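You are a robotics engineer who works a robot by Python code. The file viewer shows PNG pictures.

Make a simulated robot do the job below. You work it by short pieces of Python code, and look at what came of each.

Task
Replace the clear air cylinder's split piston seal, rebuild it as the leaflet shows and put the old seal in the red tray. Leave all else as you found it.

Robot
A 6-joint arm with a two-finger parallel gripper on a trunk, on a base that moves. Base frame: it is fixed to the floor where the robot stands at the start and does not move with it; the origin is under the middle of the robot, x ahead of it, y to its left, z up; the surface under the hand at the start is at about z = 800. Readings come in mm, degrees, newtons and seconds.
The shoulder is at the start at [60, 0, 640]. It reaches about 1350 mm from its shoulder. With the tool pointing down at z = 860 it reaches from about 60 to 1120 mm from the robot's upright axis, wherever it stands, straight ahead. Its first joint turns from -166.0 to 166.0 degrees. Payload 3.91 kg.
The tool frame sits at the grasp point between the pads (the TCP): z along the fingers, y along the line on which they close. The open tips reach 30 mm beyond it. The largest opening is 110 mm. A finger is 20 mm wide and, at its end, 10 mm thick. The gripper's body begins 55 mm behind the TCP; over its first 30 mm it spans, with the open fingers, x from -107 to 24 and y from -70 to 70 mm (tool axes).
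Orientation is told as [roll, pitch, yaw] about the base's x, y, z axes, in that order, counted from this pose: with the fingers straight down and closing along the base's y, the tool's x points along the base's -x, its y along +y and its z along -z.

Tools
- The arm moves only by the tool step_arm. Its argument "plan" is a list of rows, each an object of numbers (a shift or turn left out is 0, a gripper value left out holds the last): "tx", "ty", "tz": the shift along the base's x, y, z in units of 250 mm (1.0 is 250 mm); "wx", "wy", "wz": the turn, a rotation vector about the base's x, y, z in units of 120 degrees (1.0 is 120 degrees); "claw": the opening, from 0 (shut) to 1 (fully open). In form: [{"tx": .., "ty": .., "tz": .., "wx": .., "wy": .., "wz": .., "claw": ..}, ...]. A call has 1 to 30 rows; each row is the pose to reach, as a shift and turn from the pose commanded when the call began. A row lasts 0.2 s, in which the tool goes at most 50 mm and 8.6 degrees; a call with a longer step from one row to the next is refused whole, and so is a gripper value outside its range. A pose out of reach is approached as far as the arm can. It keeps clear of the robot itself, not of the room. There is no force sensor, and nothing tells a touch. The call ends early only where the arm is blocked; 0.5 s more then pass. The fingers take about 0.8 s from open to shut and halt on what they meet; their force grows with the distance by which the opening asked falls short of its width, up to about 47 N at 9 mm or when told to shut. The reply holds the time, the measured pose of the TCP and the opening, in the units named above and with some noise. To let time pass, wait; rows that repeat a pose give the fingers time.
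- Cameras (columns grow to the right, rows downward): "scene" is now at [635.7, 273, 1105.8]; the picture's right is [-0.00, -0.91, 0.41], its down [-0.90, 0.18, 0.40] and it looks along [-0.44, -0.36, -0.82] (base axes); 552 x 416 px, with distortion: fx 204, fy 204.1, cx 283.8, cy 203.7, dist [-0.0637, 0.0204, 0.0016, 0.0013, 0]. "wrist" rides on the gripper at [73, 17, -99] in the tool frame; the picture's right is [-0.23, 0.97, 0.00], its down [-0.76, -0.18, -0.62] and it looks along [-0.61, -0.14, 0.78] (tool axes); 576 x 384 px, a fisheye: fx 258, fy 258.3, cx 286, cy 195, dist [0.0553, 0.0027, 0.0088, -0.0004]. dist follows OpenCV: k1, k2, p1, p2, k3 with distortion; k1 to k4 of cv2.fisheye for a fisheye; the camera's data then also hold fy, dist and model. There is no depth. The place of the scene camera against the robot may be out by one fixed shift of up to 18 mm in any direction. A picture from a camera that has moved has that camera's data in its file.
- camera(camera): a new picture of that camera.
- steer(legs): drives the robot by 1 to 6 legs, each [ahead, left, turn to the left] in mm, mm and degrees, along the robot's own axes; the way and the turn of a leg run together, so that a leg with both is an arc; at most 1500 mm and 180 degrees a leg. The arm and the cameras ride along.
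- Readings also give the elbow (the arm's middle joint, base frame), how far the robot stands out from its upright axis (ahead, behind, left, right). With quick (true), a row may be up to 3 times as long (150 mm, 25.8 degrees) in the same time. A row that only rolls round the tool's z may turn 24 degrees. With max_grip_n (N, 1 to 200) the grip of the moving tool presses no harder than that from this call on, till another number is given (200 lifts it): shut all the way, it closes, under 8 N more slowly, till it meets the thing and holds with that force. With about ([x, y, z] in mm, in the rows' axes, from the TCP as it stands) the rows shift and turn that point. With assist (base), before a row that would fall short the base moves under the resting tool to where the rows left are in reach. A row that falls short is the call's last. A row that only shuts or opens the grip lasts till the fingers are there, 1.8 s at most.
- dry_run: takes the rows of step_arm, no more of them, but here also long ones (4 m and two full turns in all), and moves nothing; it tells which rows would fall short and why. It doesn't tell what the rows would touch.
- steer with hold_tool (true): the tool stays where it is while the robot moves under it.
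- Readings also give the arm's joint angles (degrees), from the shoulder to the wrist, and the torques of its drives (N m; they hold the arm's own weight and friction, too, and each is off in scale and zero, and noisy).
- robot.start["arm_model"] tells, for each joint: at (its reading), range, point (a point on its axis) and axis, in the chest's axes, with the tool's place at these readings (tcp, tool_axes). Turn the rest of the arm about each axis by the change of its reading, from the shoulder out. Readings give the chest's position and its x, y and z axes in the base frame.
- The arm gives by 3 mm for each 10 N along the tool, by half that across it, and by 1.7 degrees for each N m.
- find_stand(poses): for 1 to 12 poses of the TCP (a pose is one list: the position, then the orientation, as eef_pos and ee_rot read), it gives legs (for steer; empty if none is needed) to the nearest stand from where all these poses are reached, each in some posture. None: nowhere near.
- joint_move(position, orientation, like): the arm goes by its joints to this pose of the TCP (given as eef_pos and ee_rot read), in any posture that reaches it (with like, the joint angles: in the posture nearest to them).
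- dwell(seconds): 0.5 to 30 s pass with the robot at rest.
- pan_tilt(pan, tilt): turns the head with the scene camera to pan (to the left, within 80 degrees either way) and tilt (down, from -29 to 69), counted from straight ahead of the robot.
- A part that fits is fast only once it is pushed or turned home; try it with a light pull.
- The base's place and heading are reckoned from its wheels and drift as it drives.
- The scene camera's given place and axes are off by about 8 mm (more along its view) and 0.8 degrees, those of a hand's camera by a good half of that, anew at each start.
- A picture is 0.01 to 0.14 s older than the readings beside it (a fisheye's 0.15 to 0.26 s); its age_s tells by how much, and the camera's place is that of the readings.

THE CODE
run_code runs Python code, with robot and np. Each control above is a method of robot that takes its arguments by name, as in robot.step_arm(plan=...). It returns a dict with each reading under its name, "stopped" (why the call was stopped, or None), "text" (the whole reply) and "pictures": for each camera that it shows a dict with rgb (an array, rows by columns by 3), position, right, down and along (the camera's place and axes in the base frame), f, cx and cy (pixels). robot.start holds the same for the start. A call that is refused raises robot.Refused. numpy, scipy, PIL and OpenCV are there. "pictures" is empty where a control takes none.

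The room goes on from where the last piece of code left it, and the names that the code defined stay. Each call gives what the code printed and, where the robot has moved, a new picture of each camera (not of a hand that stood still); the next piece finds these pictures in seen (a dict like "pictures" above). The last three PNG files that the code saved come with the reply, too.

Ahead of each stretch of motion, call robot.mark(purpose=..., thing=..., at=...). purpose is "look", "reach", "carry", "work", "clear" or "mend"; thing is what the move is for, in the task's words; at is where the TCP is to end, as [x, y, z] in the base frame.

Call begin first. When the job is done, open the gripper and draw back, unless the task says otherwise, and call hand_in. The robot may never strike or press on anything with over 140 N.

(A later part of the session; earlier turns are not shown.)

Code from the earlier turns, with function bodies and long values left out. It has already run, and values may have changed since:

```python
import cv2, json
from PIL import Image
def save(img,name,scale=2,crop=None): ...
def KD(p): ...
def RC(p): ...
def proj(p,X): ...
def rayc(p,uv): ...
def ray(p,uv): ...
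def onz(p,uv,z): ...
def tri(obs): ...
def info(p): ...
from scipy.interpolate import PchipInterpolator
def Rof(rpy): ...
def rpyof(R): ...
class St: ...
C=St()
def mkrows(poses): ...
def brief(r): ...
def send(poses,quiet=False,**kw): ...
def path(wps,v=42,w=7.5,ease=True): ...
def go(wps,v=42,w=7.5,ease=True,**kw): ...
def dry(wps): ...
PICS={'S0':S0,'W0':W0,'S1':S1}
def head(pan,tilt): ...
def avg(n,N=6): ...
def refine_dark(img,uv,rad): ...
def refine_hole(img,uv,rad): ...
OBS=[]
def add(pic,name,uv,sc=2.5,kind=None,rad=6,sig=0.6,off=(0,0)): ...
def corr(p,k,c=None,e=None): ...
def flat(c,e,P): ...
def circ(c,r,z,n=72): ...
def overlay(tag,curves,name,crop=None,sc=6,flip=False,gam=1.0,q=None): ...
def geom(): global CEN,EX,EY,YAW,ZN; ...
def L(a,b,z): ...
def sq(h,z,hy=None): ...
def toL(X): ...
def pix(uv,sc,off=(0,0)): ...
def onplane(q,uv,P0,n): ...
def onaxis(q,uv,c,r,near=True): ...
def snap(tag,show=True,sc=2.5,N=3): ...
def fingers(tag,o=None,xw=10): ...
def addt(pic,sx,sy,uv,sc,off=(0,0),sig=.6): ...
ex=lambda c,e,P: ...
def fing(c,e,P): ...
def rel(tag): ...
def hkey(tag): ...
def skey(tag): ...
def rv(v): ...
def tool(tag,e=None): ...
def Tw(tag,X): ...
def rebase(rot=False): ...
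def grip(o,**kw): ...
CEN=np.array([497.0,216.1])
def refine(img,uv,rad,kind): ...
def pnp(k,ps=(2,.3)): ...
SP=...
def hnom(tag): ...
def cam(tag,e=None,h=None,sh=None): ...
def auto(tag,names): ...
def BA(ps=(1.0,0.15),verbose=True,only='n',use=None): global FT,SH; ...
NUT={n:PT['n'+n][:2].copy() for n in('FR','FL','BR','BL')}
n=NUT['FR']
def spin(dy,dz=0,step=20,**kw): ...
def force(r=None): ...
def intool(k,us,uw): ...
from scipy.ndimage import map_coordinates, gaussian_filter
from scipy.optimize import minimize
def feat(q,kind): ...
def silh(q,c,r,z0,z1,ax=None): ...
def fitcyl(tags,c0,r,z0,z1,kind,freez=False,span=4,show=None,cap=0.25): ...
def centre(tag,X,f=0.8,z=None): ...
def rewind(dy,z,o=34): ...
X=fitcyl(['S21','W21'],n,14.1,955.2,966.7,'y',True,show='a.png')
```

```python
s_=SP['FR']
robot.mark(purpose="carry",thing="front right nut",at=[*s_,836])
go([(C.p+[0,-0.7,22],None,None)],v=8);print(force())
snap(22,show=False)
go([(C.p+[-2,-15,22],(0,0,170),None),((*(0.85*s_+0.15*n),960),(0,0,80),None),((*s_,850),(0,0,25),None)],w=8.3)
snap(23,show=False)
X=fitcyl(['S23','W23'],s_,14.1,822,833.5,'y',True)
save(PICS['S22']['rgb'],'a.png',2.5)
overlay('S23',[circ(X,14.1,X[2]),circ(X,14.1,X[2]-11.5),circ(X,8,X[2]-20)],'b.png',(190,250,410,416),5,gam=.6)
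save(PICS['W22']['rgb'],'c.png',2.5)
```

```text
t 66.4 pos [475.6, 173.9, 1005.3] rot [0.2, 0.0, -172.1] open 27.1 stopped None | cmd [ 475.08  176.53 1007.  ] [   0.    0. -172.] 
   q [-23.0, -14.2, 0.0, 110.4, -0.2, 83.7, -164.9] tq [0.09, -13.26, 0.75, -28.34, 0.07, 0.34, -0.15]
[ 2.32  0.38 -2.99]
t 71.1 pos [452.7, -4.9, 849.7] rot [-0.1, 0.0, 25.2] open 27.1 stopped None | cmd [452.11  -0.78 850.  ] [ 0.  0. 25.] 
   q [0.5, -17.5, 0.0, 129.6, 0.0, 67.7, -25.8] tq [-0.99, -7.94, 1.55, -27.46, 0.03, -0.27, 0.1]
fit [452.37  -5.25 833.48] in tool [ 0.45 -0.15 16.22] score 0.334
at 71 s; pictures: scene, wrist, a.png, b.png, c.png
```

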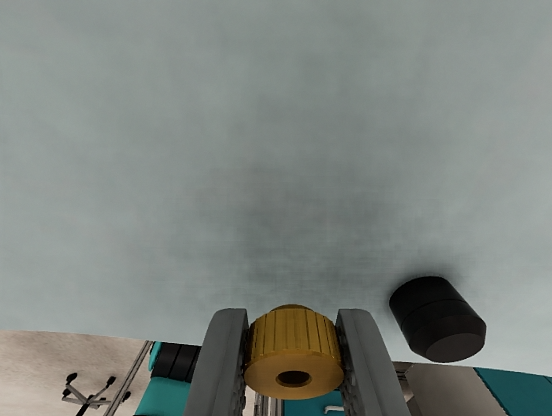

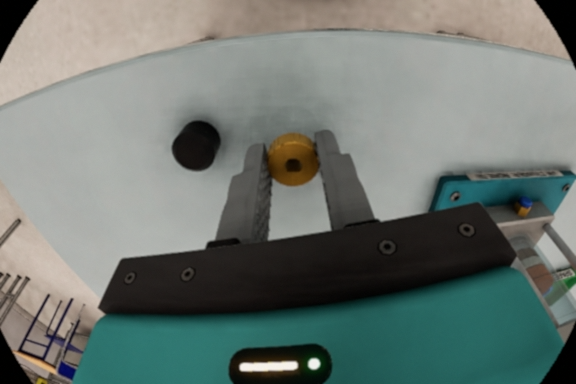

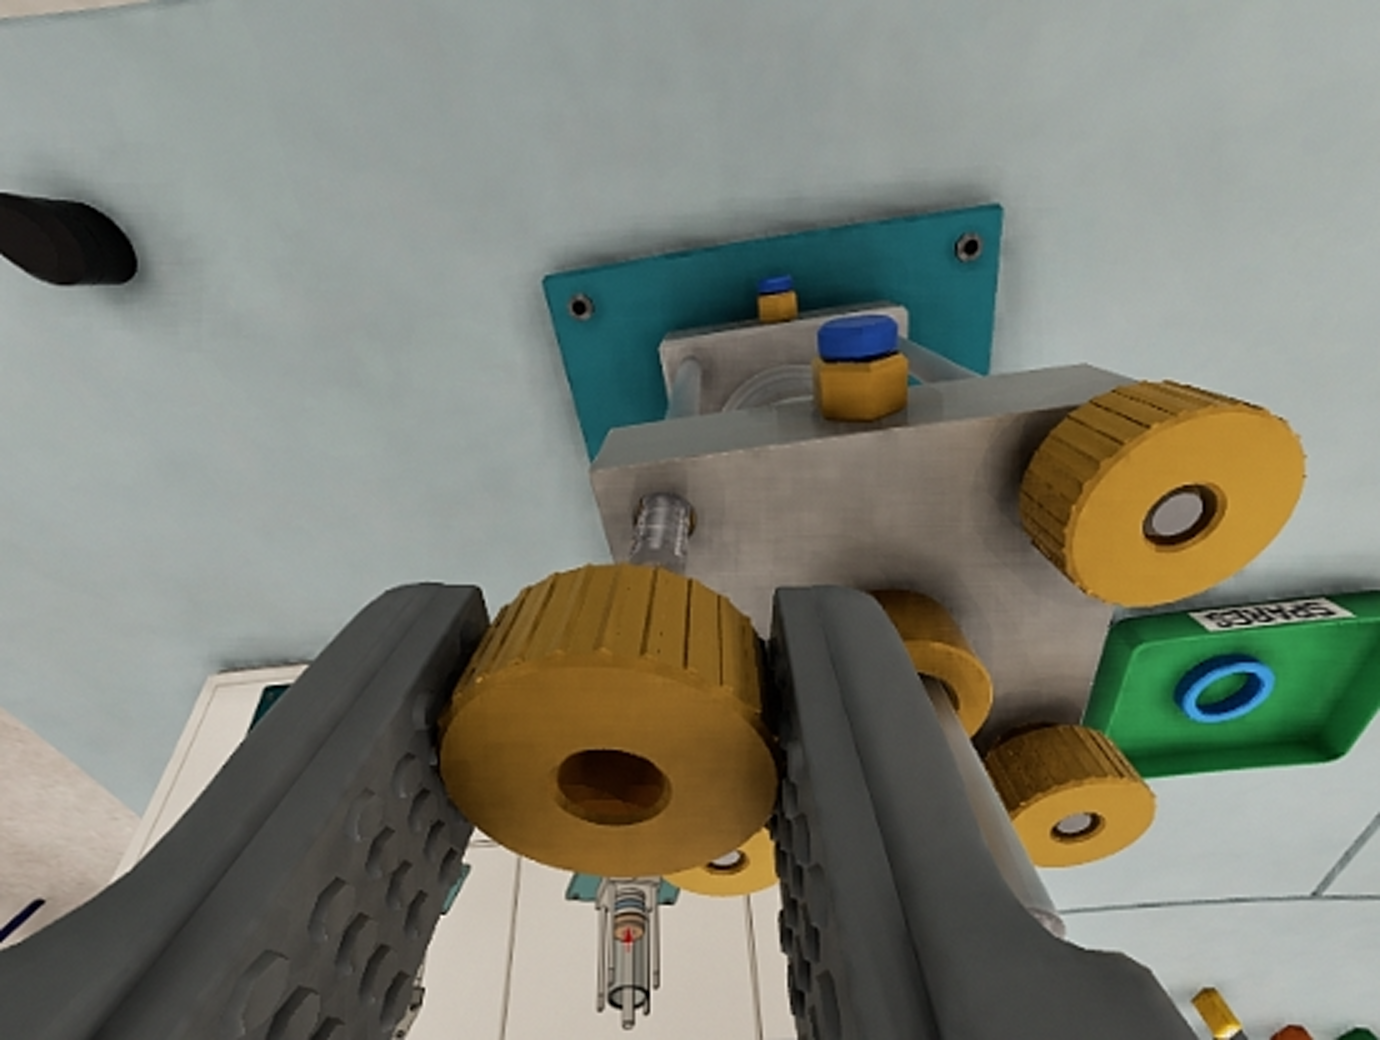

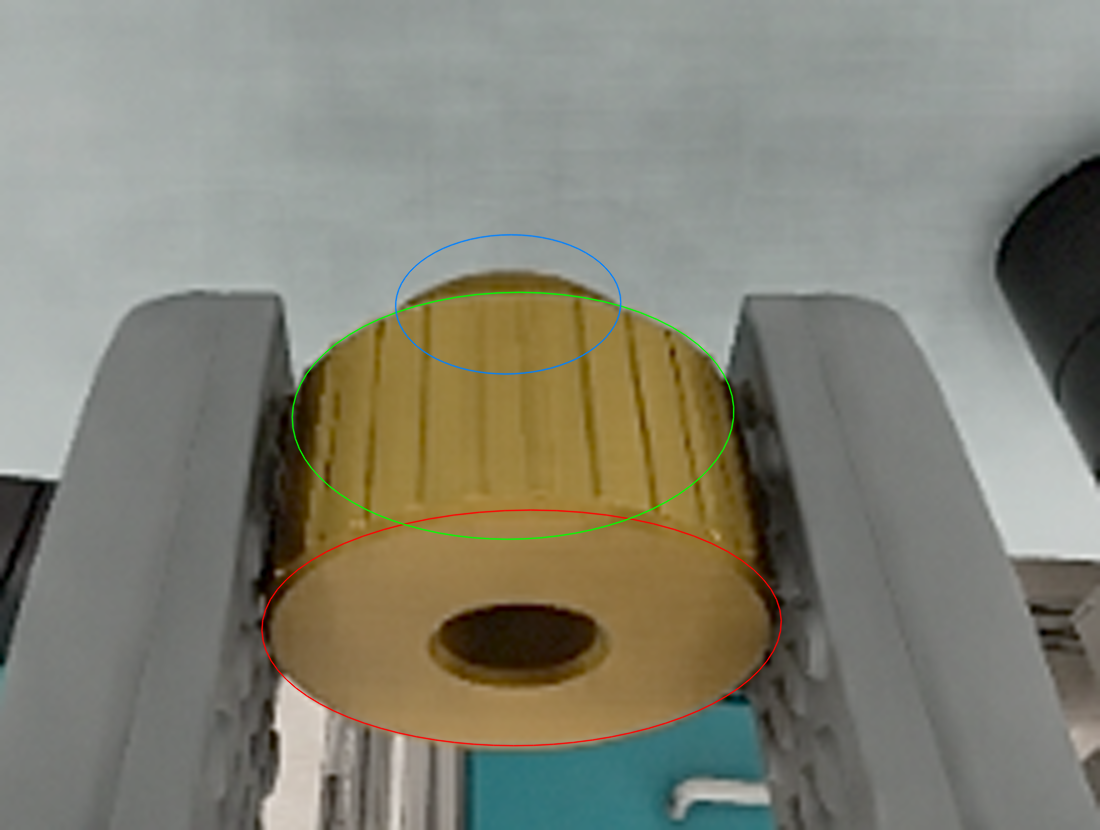

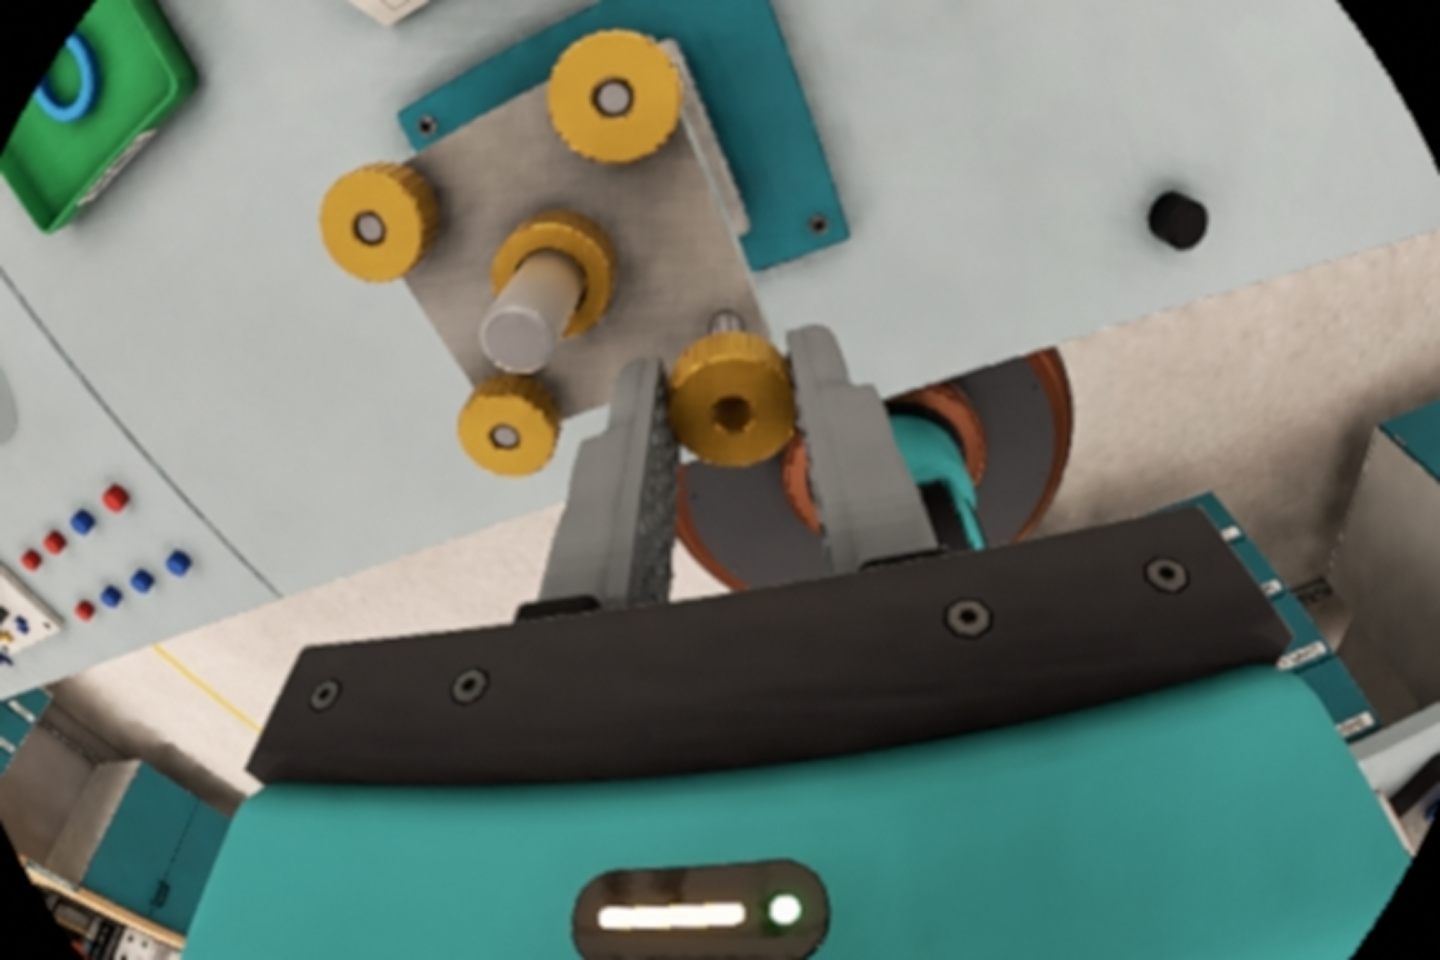

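```python
def setdown(z,v=7,maxextra=2):
    t0=C.last['joint torques'][3]
    r=go([(np.r_[C.p[:2],z],None,None)],v=v);dF=(r['joint torques'][3]-t0)/0.55;print('touch force ~%.1f N'%dF);return dF
setdown(832.0)
REST={};REST['FR']=(C.p.copy(),C.yaw,np.array(C.last['eef_pos']))
robot.mark(purpose="clear",thing="front right nut",at=[*s_,870])
grip(38,quiet=True)
def q1of(p): return np.degrees(np.arctan2(p[1],p[0]-60.5))
def to_nut(name,label):
    n=NUT[name];ys=q1of(n)-166
    robot.mark(purpose="reach",thing=label,at=[*n,978])
    p0=C.p.copy();y=C.yaw
    go([((*p0[:2],870),(0,0,y-12),None),((*(0.6*p0[:2]+0.4*n),1015),(0,0,y+(ys-y)*.5),None),((*n,1030),(0,0,ys+8),None),((*n,1003),(0,0,ys),None)],w=8.3)
to_nut('FL','front left nut')
snap(24)
X=fitcyl(['S24','W24'],NUT['FL'],14.1,950.2,961.7,'y',False,show='a.png')
```

```text
t 72.3 pos [452.1, -2.8, 832.9] rot [-0.1, -0.1, 25.4] open 27.1 stopped None | cmd [452.11  -0.78 832.  ] [ 0.  0. 25.] 
   q [0.4, -16.9, 0.0, 131.1, 0.0, 65.6, -25.7] tq [-1.64, -7.26, 0.79, -25.24, 0.2, -0.1, 0.07]
touch force ~4.0 N
t 77.5 pos [456.2, 236.5, 1001.7] rot [0.2, -0.2, -134.9] open 37.8 stopped None | cmd [ 455.86  238.82 1003.  ] [   0.      0.   -134.87] 
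   q [-31.1, -13.0, 0.0, 109.9, -0.3, 83.2, 165.9] tq [0.94, -14.44, 0.79, -27.79, -0.02, 0.17, 0.04]
fit [455.91 237.59 961.7 ] in tool [ 0.71 -1.11 39.99] score 0.269
at 77 s; pictures: scene, wrist, S.png, W.png, a.png
```

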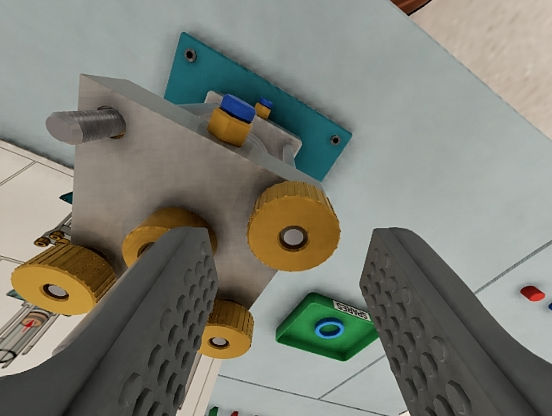

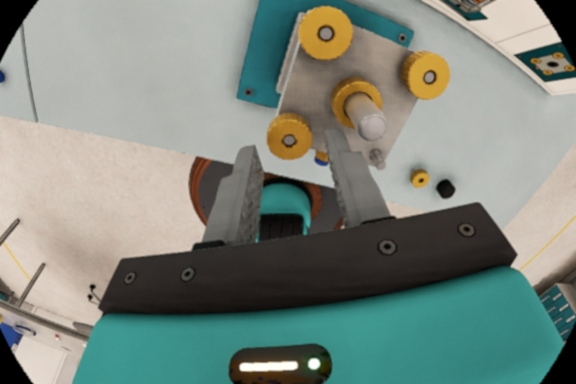

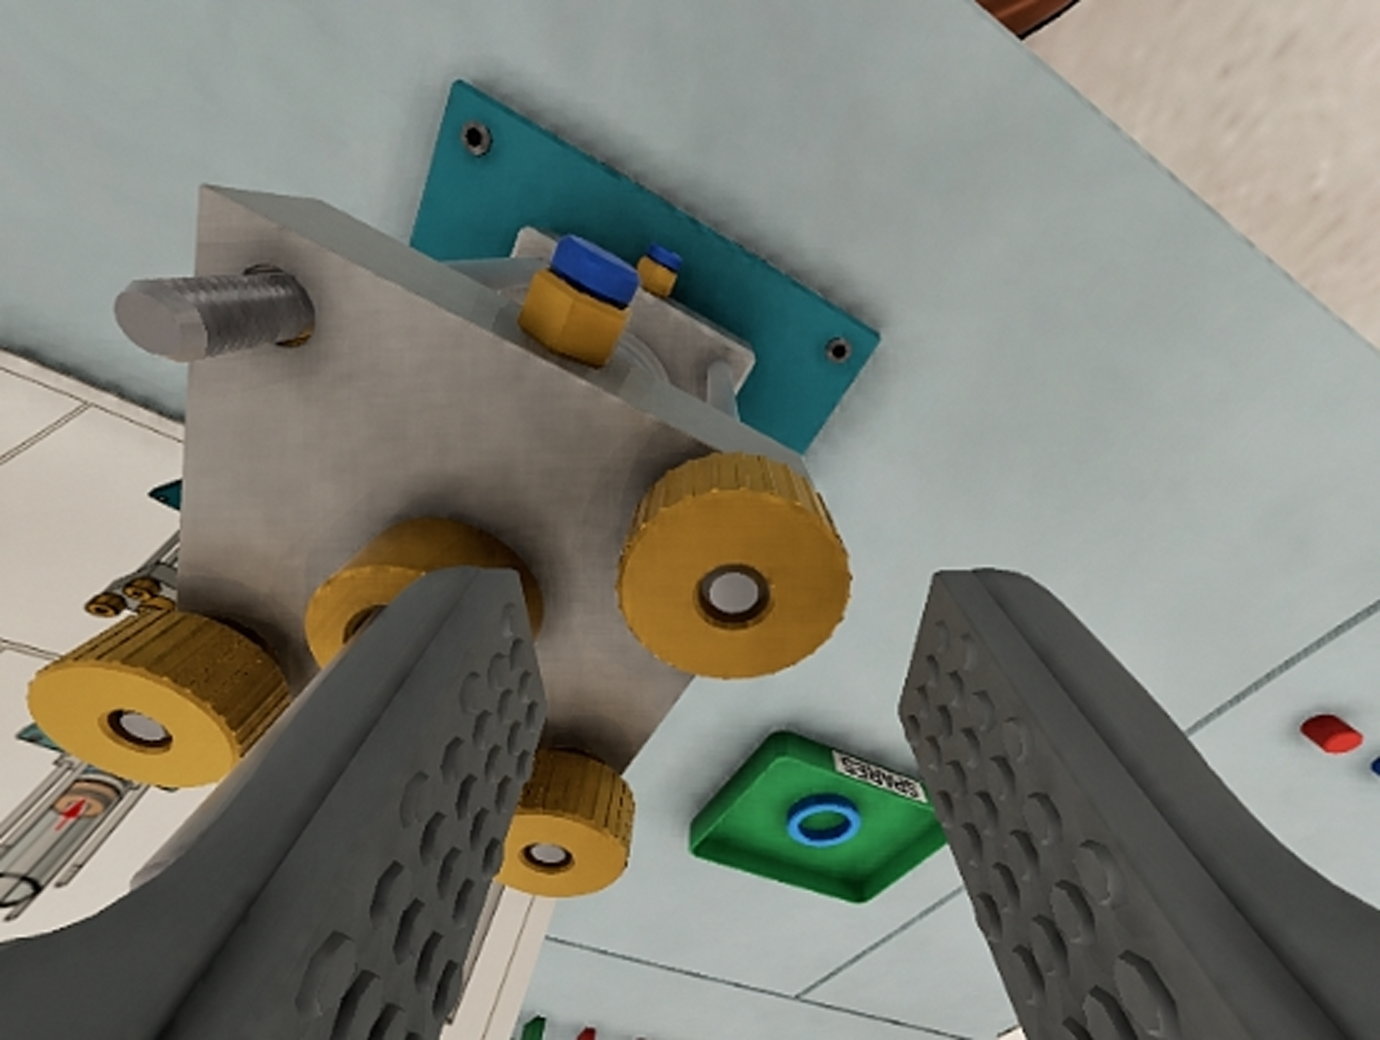

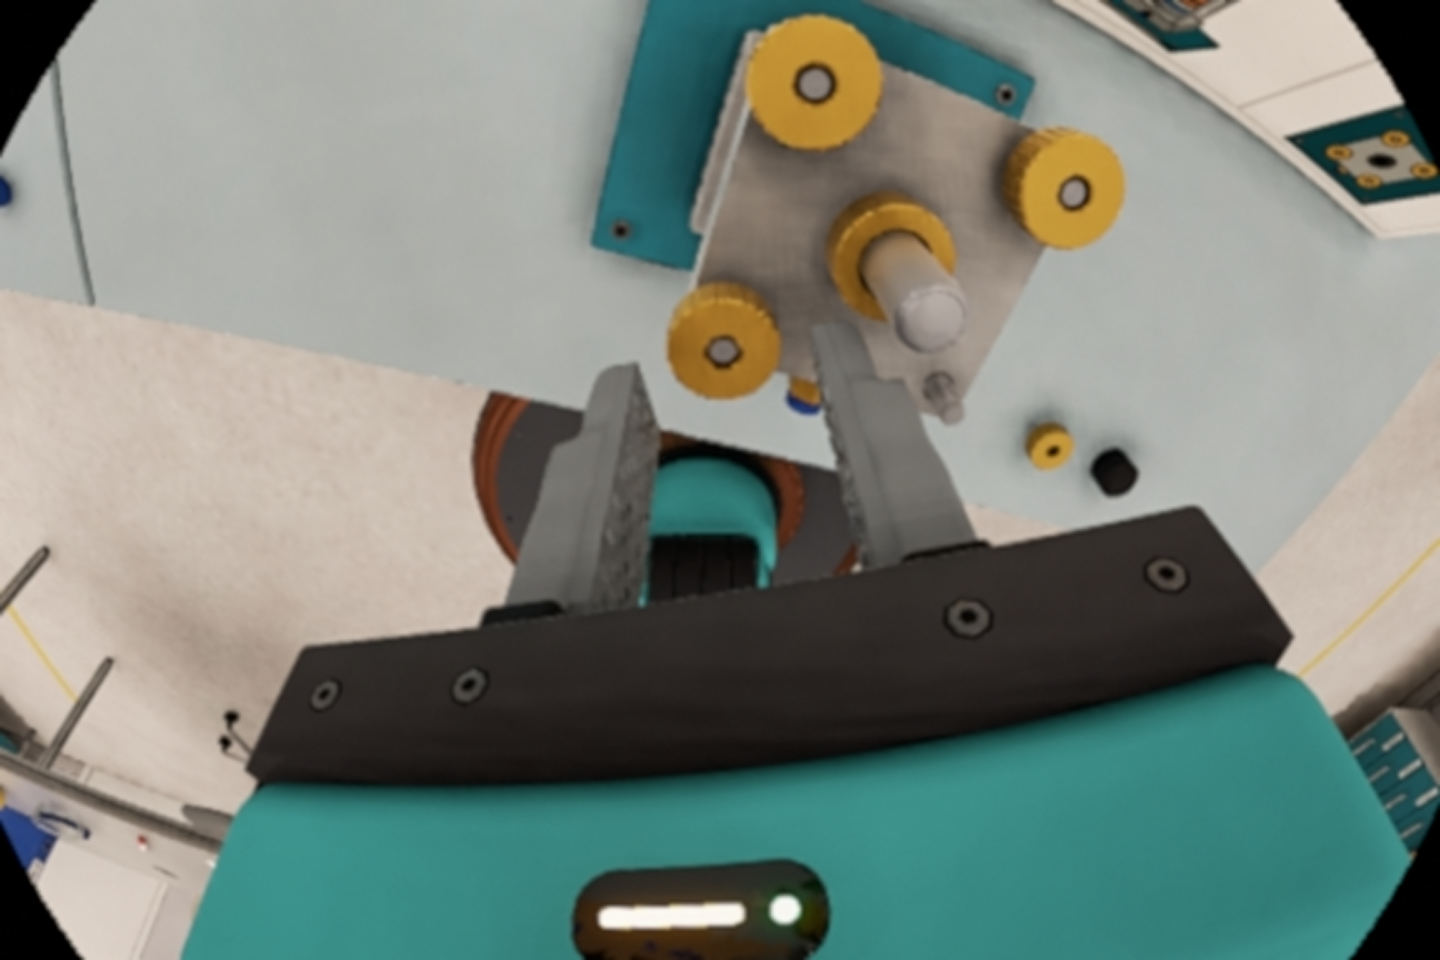

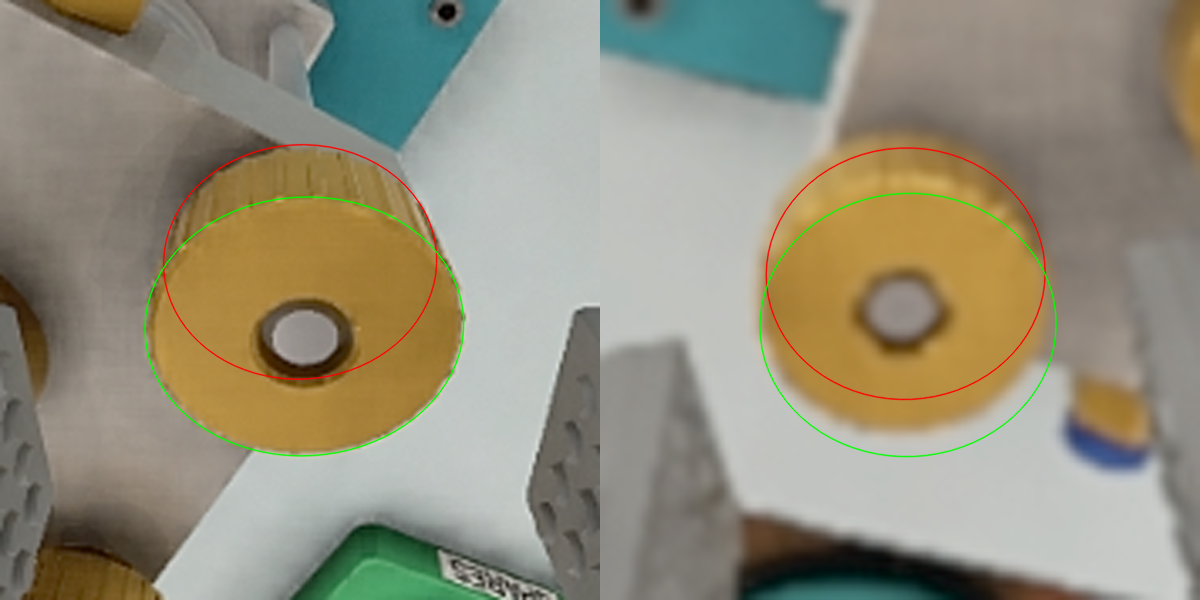

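```python
import time
X=fitcyl(['S24','W24'],NUT['FL'],14.1,950.2,961.7,'y',True)
snap(25,show=False)
X=fitcyl(['S25','W25'],NUT['FL'],14.1,950.2,961.7,'y',True,show='a.png')
print(np.abs(PICS['W24']['rgb'].astype(int)-PICS['W25']['rgb']).mean(),np.abs(PICS['S24']['rgb'].astype(int)-PICS['S25']['rgb']).mean())
for k_ in(24,25):
    auto('S%d'%k_,['sFR','sFL','nFL','nBR','nBL']);auto('W%d'%k_,['nBL','nBR','nFL','sFL','sBR']);pnp(k_)
```

```text
fit [456.64 238.39 960.18] in tool [ 1.79 -1.16 41.51] score 0.324
fit [456.64 238.39 960.18] in tool [ 1.8  -1.16 41.51] score 0.324
1.7578486689814814 0.814787718320327
24 seen [455.93 236.87 999.72] [  -0.06   -0.2  -135.09] read [ 456.2  236.5 1001.7] [   0.2   -0.2 -134.9] cmd [ 455.86  238.82 1003.  ] | SsFR:1.9 SsFL:0.6 SnFL:6.2 SnBR:13.7 SnBL:4.8 WnBL:0.2 WnBR:3.8 WnFL:3.6 WsFL:2.5 WsBR:1.7
25 seen [455.93 236.87 999.74] [  -0.06   -0.2  -135.09] read [ 456.2  236.5 1001.7] [   0.2   -0.2 -134.9] cmd [ 455.86  238.82 1003.  ] | SsFR:1.9 SsFL:0.6 SnFL:6.2 SnBR:13.7 SnBL:4.8 WnBL:0.2 WnBR:3.8 WnFL:3.6 WsFL:2.5 WsBR:1.7
at 77 s; pictures: a.png
```

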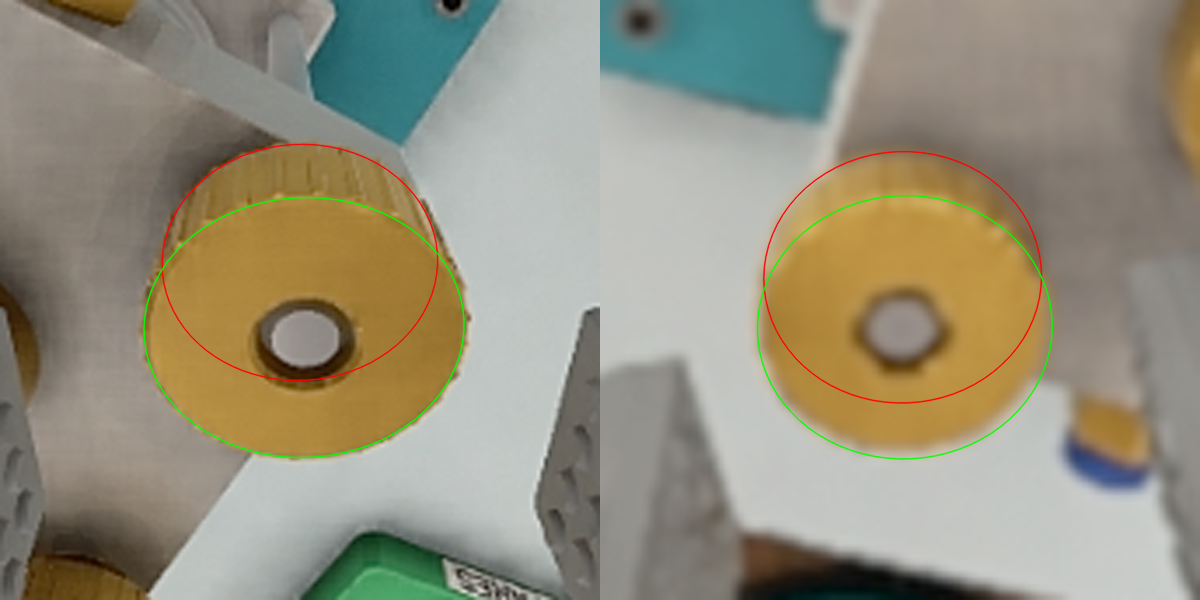

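```python
OBS[:]=[o for o in OBS if o[0][1:] not in('24','25','11','13','17')]
add('S24','nFL',(733,595),kind='n',rad=21);add('S24','nBR',(141,727),kind='n',rad=17);add('S24','nBL',(547,855),kind='n',rad=13);add('S24','sFR',(476,137),kind='s',rad=9);add('S24','sFL',(839,350),kind='s',rad=8)
add('W25','nBL',(814,84),kind='n',rad=12);add('W25','nBR',(1074,193),kind='n',rad=10);add('W25','nFL',(723,351),kind='n',rad=10);add('W25','sFL',(621,230),kind='s',rad=6.5);add('W25','sBR',(1006,94),kind='s',rad=6)
pnp(24);pnp(25);print(PICS['W25']['age_s'],PICS['S25']['age_s'])
```

```text
24 seen [ 456.06  237.27 1002.29] [   0.05   -0.22 -134.79] read [ 456.2  236.5 1001.7] [   0.2   -0.2 -134.9] cmd [ 455.86  238.82 1003.  ] | SnFL:0.1 SnBR:0.3 SnBL:0.4 SsFR:0.1 SsFL:0.1
25 seen [ 456.3   236.93 1004.79] [  -0.07   -0.44 -134.34] read [ 456.2  236.5 1001.7] [   0.2   -0.2 -134.9] cmd [ 455.86  238.82 1003.  ] | WnBL:0.0 WnBR:0.1 WnFL:0.0 WsFL:0.3 WsBR:0.1
0.187 0.037
at 77 s; pictures: none, as the robot has not moved
```

```python
OBS[:]=[o for o in OBS if o[0]!='W25']
def path(wps,v=42,w=7.5,ease=True):
    e0=rpyof(C.R)
    if hasattr(C,'yaw'): e0[2]+=360*round((C.yaw-e0[2])/360)
    Q=[np.r_[C.p,e0,C.claw*110]]; use=any(x[2] is not None for x in wps)
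    for p,e,o in wps:
        Q.append(np.r_[p if p is not None else Q[-1][:3], e if e is not None else Q[-1][3:6], o if o is not None else Q[-1][6]])
    Q=np.array(Q,float)
    T=np.r_[0,np.cumsum([max(np.linalg.norm(b[:3]-a[:3])/v,np.linalg.norm(b[3:6]-a[3:6])/w,0.2) for a,b in zip(Q,Q[1:])])]
    f=PchipInterpolator(T,Q,axis=0); tt=np.linspace(0,T[-1],2000); q=f(tt); dq=np.diff(q,axis=0)
    sl=np.r_[0,np.cumsum(np.maximum(np.maximum(np.linalg.norm(dq[:,:3],axis=1)/v,np.linalg.norm(dq[:,3:6],axis=1)/w),1e-6))]
    Ls=sl[-1]
    if ease and Ls>2.2:
        m=int(np.ceil(Ls-1.47)); wt=np.r_[.6,np.ones(m),.6,.23,.04]
    elif ease and Ls>0.6: wt=np.r_[np.ones(int(np.ceil(Ls))),.3,.04]
    else: wt=np.ones(max(1,int(np.ceil(Ls))))
    ss=np.cumsum(wt)/wt.sum()*Ls
    qq=f(np.interp(ss,sl,tt)); qq[-1]=Q[-1]
    return [(x[:3],Rof(x[3:6]),x[6]/110 if use else None) for x in qq],Q[-1][5]
def spinrows(dy,dz=0,step=23.5,p0=None,y0=None,tail=True):
    y0=C.yaw if y0 is None else y0;p0=C.p.copy() if p0 is None else p0
    wt=np.r_[.5,np.ones(int(np.ceil(abs(dy)/step-(.95 if tail else .5)))),[.4,.05] if tail else []];u=np.cumsum(wt)/wt.sum()
    return [(p0+[0,0,dz*a],Rof([0,0,y0+dy*a]),None) for a in u]
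def spin(dy,dz=0,step=23,tail=True,**kw):
    y0=C.yaw;r=send(spinrows(dy,dz,step,tail=tail),**kw);C.yaw=y0+dy;return r
def nextk():
    C.k=getattr(C,'k',30)+1;return C.k
def seenut(c0,ztop,show=None,span=4):
    k=nextk();snap(k,show=False);X=fitcyl(['S%d'%k,'W%d'%k],c0,14.1,ztop-11.5,ztop,'y',True,show=show,span=span);return 'W%d'%k,X
def close_at(p,**kw):
    """close the fingers, with a last small centring step if one is needed"""
    if np.linalg.norm(p-C.p)>0.55: return send([(p,C.R,None),(p,C.R,0.0)],**kw)
    return send([(C.p.copy(),C.R,0.0)],**kw)
def unscrew(name,label):
    n=NUT[name];robot.mark(purpose="work",thing=label,at=[*n,984])
    for i in range(4):
        tag,X=seenut(n,961.7+1.15*i);d=X-tool(tag)[0]
        assert np.linalg.norm(d[:2])<3.2 and abs(d[2]+16)<3.5,d
        close_at(centre(tag,X,.7),quiet=True);print('grip',C.last['opening'],force())
        assert 25<C.last['opening']<29 and not C.last['stopped']
        if i<3:
            r=spin(332,dz=1.15,quiet=True);print('  turned',r['ee_rot'],force(),r['stopped']);assert not r['stopped']
            y0=C.yaw;send([(C.p.copy(),C.R,34/110)]+spinrows(-332),quiet=True);C.yaw=y0-332
        else:
            r=spin(332,dz=4.2);print('  last',force())
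n=NUT['FL'];C.p=tool('S24')[0].copy()
go([((*n,990),None,None),((*n,977.8),None,35)],v=14)
unscrew('FL','front left nut')
tag,X=seenut(n,968,show='a.png')
```

```text
t 78.5 pos [456.9, 238.1, 977.6] rot [0.2, -0.3, -134.7] open 35.0 stopped None | cmd [455.86 238.82 977.8 ] [   0.      0.   -134.87] 
   q [-31.2, -12.7, 0.0, 112.2, -0.2, 80.6, 165.9] tq [-0.62, -14.15, 0.58, -27.04, -0.11, 0.02, -0.06]
fit [456.66 238.2  961.86] in tool [-0.01 -0.3  15.74] score 0.302
grip 26.9 [-2.42  2.83 -0.67]
  turned [0.1, -0.2, -162.6] [5.64 4.6  0.28] None
fit [456.85 238.44 962.78] in tool [ 1.13 -0.26 16.32] score 0.305
grip 26.7 [ 0.74  0.94 -2.53]
  turned [0.2, -0.1, -162.9] [ 1.17 -1.03 -0.74] None
fit [457.63 238.42 963.73] in tool [ 0.03 -0.28 16.07] score 0.316
grip 26.8 [-0.02  0.31  0.37]
  turned [-0.1, -0.2, -162.7] [ 0.17  0.26 -5.47] None
fit [456.32 239.   965.53] in tool [-0.53 -0.52 17.37] score 0.320
grip 26.8 [1.16 1.14 2.18]
t 109.2 pos [455.7, 238.5, 985.6] rot [-0.2, -0.3, -163.1] open 26.8 stopped None | cmd [455.77 239.41 985.45] [   0.      0.   -162.87] 
   q [-31.0, -12.8, 0.0, 111.5, 0.2, 81.6, -165.9] tq [-0.5, -14.17, 0.62, -28.37, -0.12, -0.03, 0.09]
  last [ 0.31  0.57 -2.38]
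fit [456.06 238.52 968.54] in tool [ 0.44  0.15 17.06] score 0.264
at 109 s; pictures: scene, wrist, a.png
```

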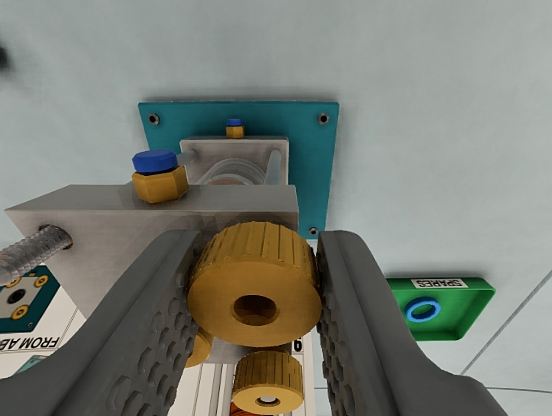

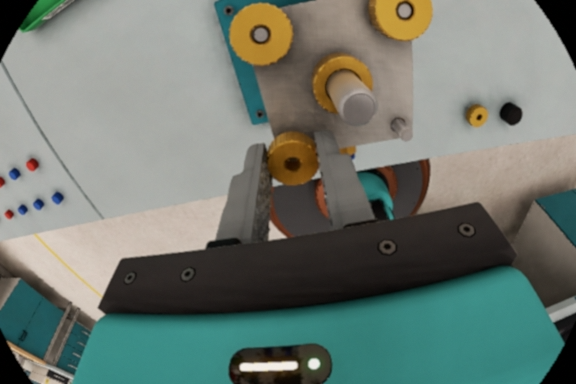

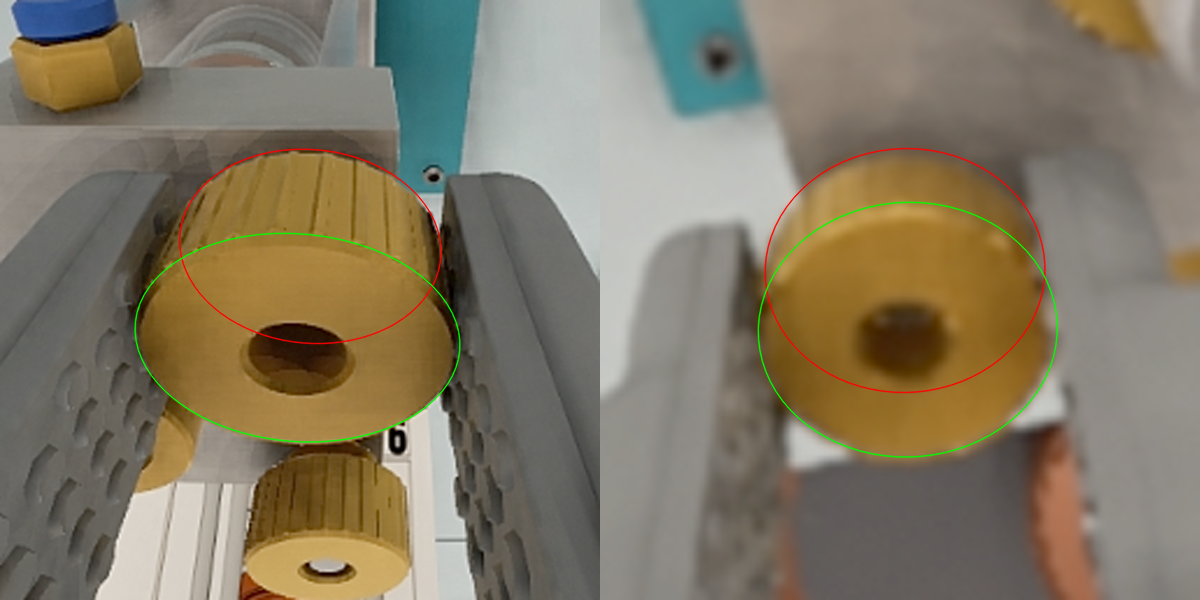

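```python
def park_nut(name,label,X,tag):
    s_=SP[name];n=C.p[:2].copy();y=C.yaw;zt=(tool(tag)[0]-X)[2]
    robot.mark(purpose="carry",thing=label,at=[*s_,833])
    go([(C.p+[0,0,22],None,None)],v=9,ease=False,quiet=True);F=force();print('lift',F,C.last['eef_pos']);assert F[2]>-8
    go([((*n,1026),(0,0,y-8),None),((*(0.55*s_+0.45*n),1026),(0,0,95),None),((*s_,975),(0,0,28),None),((*s_,850),(0,0,14),None)],w=8.3,quiet=True)
    setdown(800+16.3+zt)
    REST[name]=(C.p.copy(),C.yaw,np.array(C.last['eef_pos']))
    robot.mark(purpose="clear",thing=label,at=[*s_,870]);grip(36,quiet=True)
park_nut('FL','front left nut',X,tag)
to_nut('BR','back right nut')
tag,X=seenut(NUT['BR'],961.7,show='a.png')
```

```text
lift [ 0.9   1.2  -3.15] [455.2, 239.3, 1007.7]
t 117.2 pos [435.6, 56.8, 834.4] rot [0.2, 0.0, 13.9] open 26.8 stopped None | cmd [434.96  56.72 833.36] [ 0.  0. 14.] 
   q [-8.5, -18.2, 0.0, 131.9, 0.1, 66.2, -5.4] tq [-0.74, -6.84, 1.48, -26.64, 0.06, -0.31, 0.08]
touch force ~3.4 N
t 122.6 pos [538.0, 193.4, 1004.6] rot [0.1, -0.1, -143.8] open 35.5 stopped None | cmd [ 538.15  194.38 1003.  ] [   0.      0.   -143.86] 
   q [-22.1, -7.8, 0.0, 105.0, -0.1, 82.8, 165.9] tq [-0.51, -21.44, 0.53, -27.31, -0.2, 0.19, 0.07]
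fit [538.16 194.09 961.99] in tool [ 0.61 -0.54 42.6 ] score 0.344
at 123 s; pictures: scene, wrist, a.png
```

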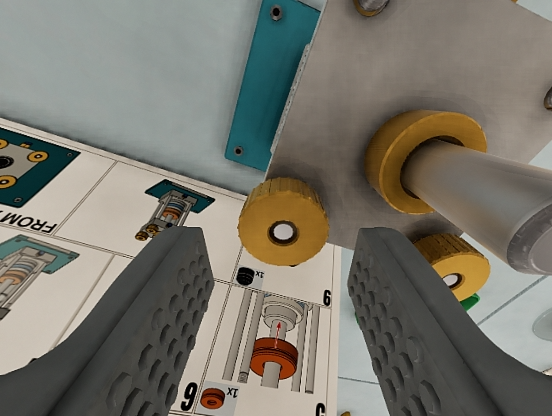

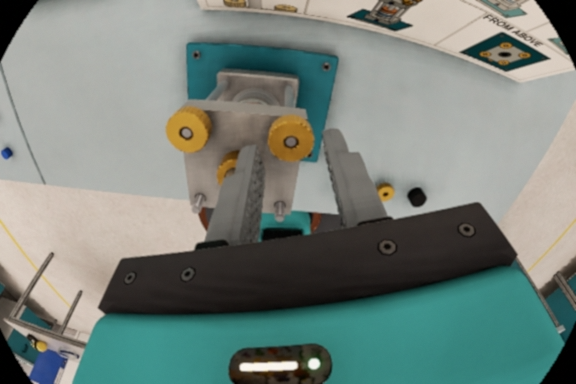

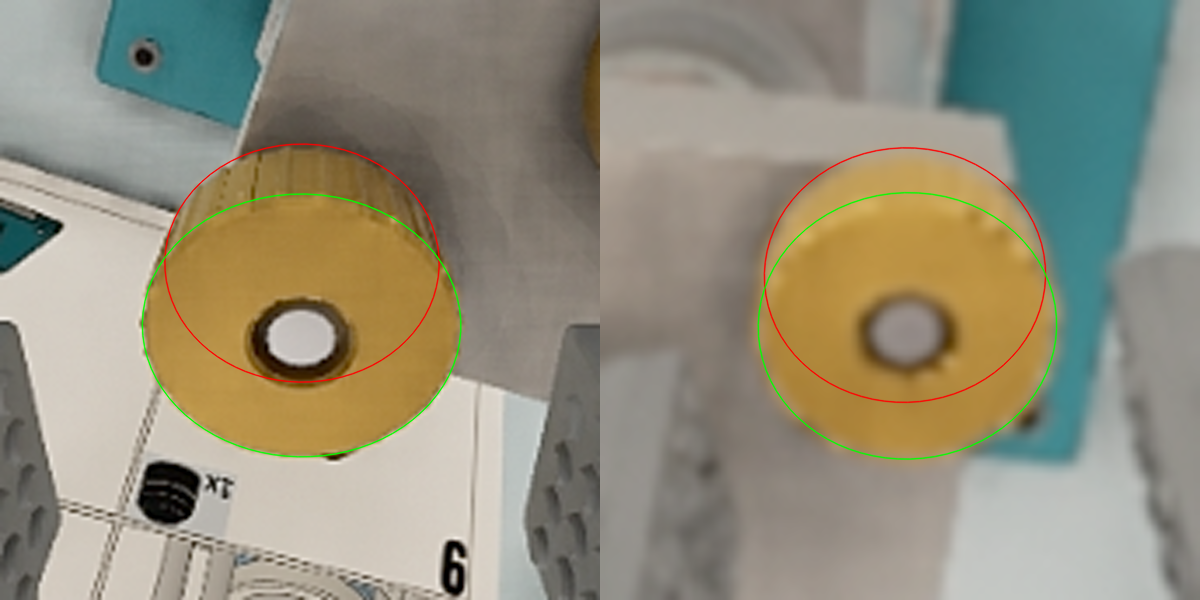

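```python
CALK=[C.k]
def down_on(tag,X,zt=16):
    d=X-tool(tag)[0];p=C.p+[d[0],d[1],d[2]+zt]
    go([(p+[0,0,12],None,None),(p,None,None)],v=14,quiet=True)
down_on(tag,X)
unscrew('BR','back right nut')
tag,X=seenut(NUT['BR'],968);assert X[2]>967
park_nut('BR','back right nut',X,tag)
to_nut('BL','back left nut')
tag,X=seenut(NUT['BL'],961.7,show='a.png');CALK.append(C.k)
```

```text
fit [539.08 195.07 962.03] in tool [-0.51  0.74 14.77] score 0.303
grip 26.6 [4.68 2.56 0.21]
  turned [-0.1, 0.0, -171.6] [6.43 5.07 0.55] None
fit [538.3  195.53 963.05] in tool [ 0.41 -0.26 14.94] score 0.313
grip 26.3 [-0.86  1.26  1.21]
  turned [-0.2, -0.4, -171.8] [-6.46  2.71 -2.6 ] None
fit [538.35 194.86 964.18] in tool [ 0.51 -0.54 14.22] score 0.305
grip 26.2 [ 0.63  1.06 -0.24]
  turned [-0.2, -0.4, -171.8] [0.48 2.65 0.8 ] None
fit [538.88 193.19 965.82] in tool [ 1.09 -0.88 14.98] score 0.314
grip 26.4 [-0.17 -0.07 -1.03]
t 155.0 pos [539.5, 195.1, 982.8] rot [0.0, -0.6, -171.5] open 26.4 stopped None | cmd [538.56 195.33 984.04] [   0.      0.   -171.86] 
   q [-22.2, -7.4, 0.0, 106.8, 0.0, 81.0, -166.2] tq [-0.88, -20.39, 1.43, -29.88, -0.13, -1.17, 0.11]
  last [-4.53 -1.45 -2.72]
fit [539.89 195.05 967.79] in tool [ 0.53  0.11 15.01] score 0.254
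lift [ 1.88  0.57 -3.2 ] [538.8, 196.3, 1004.7]
t 162.8 pos [509.0, 16.3, 831.0] rot [-0.2, 0.0, 14.1] open 26.4 stopped None | cmd [509.61  16.37 831.31] [ 0.  0. 14.] 
   q [-2.1, -10.9, 0.0, 126.3, -0.2, 64.5, -11.9] tq [-0.33, -15.84, 0.72, -26.77, -0.02, -0.33, 0.08]
touch force ~-0.3 N
t 167.8 pos [519.3, 259.4, 1003.7] rot [0.2, -0.2, -136.7] open 36.5 stopped None | cmd [ 519.3   257.62 1003.  ] [   0.      0.   -136.69] 
   q [-29.5, -6.8, 0.0, 104.2, -0.3, 82.6, 166.3] tq [0.06, -21.84, 1.18, -27.6, -0.09, 0.05, -0.01]
fit [519.84 258.57 962.01] in tool [-0.03  0.83 41.69] score 0.344
at 168 s; pictures: scene, wrist, a.png
```

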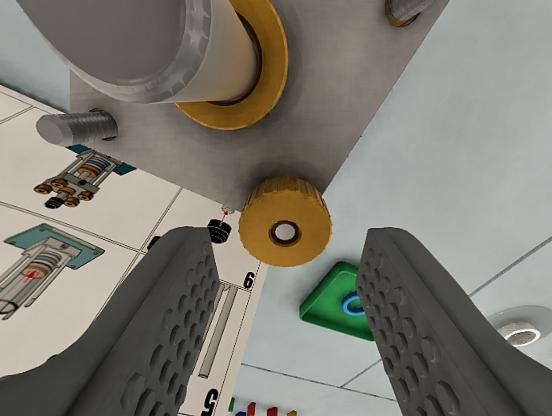

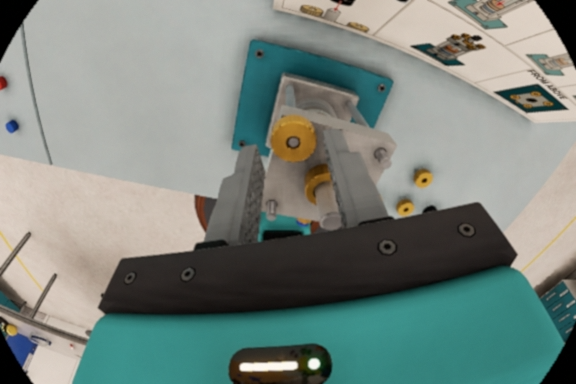

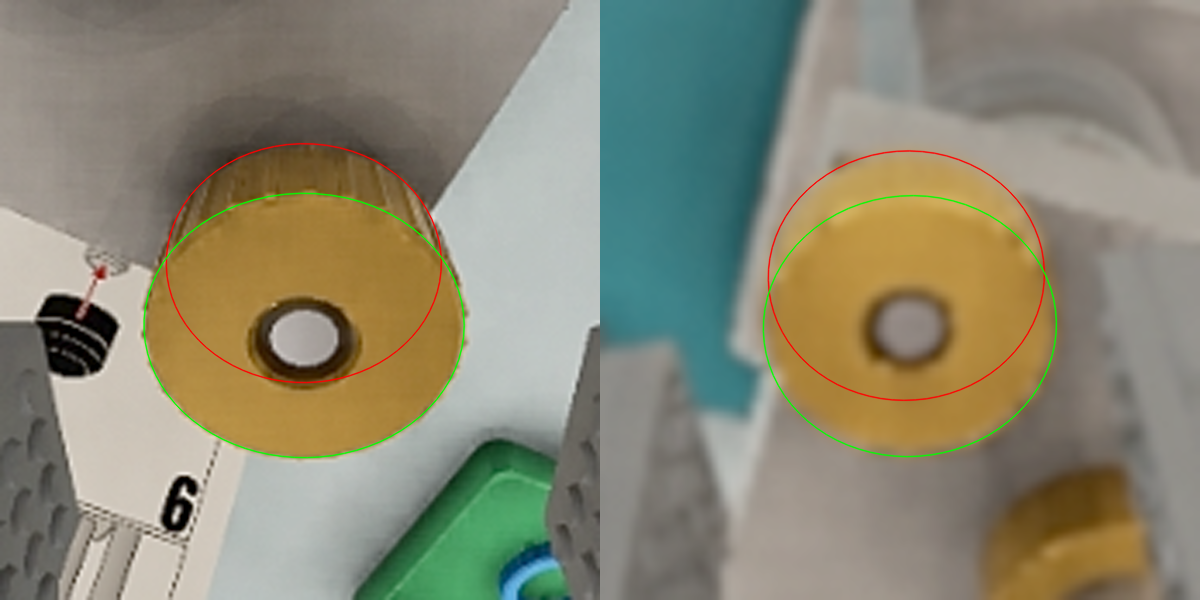

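```python
def park_nut(name,label,X,tag,zc=1038):
    s_=SP[name];n=C.p[:2].copy();y=C.yaw;zt=(tool(tag)[0]-X)[2]
    robot.mark(purpose="carry",thing=label,at=[*s_,833])
    go([(C.p+[0,0,22],None,None)],v=9,ease=False,quiet=True);F=force();print('lift',F,C.last['eef_pos']);assert F[2]>-8
    go([((*n,zc),(0,0,y-8),None),((*(0.65*s_+0.35*n),zc),(0,0,80),None),((*s_,985),(0,0,24),None),((*s_,850),(0,0,14),None)],w=8.3,quiet=True)
    setdown(800+16.3+zt)
    REST[name]=(C.p.copy(),C.yaw,np.array(C.last['eef_pos']))
    robot.mark(purpose="clear",thing=label,at=[*s_,870]);grip(36,quiet=True)
down_on(tag,X)
unscrew('BL','back left nut')
tag,X=seenut(NUT['BL'],968);assert X[2]>967
park_nut('BL','back left nut',X,tag)
robot.mark(purpose="reach",thing="top end cap",at=[*CEN,957])
p0=C.p.copy()
go([((*p0[:2],880),None,None),((*(0.85*p0[:2]+0.15*CEN),1010),(0,0,YAW),70),((*CEN,1035),None,102),((*CEN,1010),None,None)])
snap('cap0')
```

```text
fit [519.22 256.91 961.67] in tool [ 1.18 -0.92 14.42] score 0.328
grip 26.9 [-1.9   1.76 -0.7 ]
  turned [0.1, -0.4, -164.4] [-6.84 -0.26 -6.94] None
fit [519.9  257.21 962.71] in tool [-0.79  0.01 15.89] score 0.316
grip 26.7 [-0.99  0.72  0.4 ]
  turned [-0.1, 0.0, -164.4] [-1.22  3.8   3.31] None
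fit [518.95 258.24 963.29] in tool [-0.11 -0.34 15.11] score 0.318
grip 26.5 [-2.86  2.34  0.11]
  turned [0.0, -0.2, -164.6] [ 1.16 -2.44 -3.73] None
fit [520.03 257.25 964.73] in tool [-0.32 -0.19 15.07] score 0.311
grip 26.5 [-0.33  0.78 -1.83]
t 199.4 pos [520.5, 257.2, 984.2] rot [0.2, -0.4, -164.6] open 26.3 stopped None | cmd [519.57 257.37 984.96] [   0.      0.   -164.69] 
   q [-29.2, -6.5, 0.0, 105.9, 0.0, 80.9, -166.2] tq [-0.54, -23.0, 1.06, -28.38, -0.57, 0.18, 0.05]
  last [ 0.16  2.86 -2.84]
fit [520.64 256.94 969.09] in tool [ 0.18  0.23 15.11] score 0.305
lift [ 1.82  0.27 -1.49] [520.3, 255.6, 1007.9]
t 207.6 pos [491.9, 75.2, 831.6] rot [0.0, -0.3, 13.8] open 26.3 stopped None | cmd [492.46  73.87 831.41] [ 0.  0. 14.] 
   q [-9.9, -12.1, 0.0, 127.3, 0.0, 64.4, -4.0] tq [-0.47, -14.25, 0.79, -26.84, -0.04, -0.36, 0.2]
touch force ~-0.2 N
t 210.9 pos [498.3, 214.9, 1008.3] rot [-0.1, 0.1, 16.7] open 102.2 stopped None | cmd [ 497.04  216.55 1010.  ] [ 0.    0.   16.62] 
   q [-26.3, -10.5, 0.0, 106.9, -0.1, 83.5, 9.7] tq [-0.16, -18.06, 0.87, -28.55, 0.07, -0.27, 0.17]
at 211 s; pictures: scene, wrist, S.png, W.png
```

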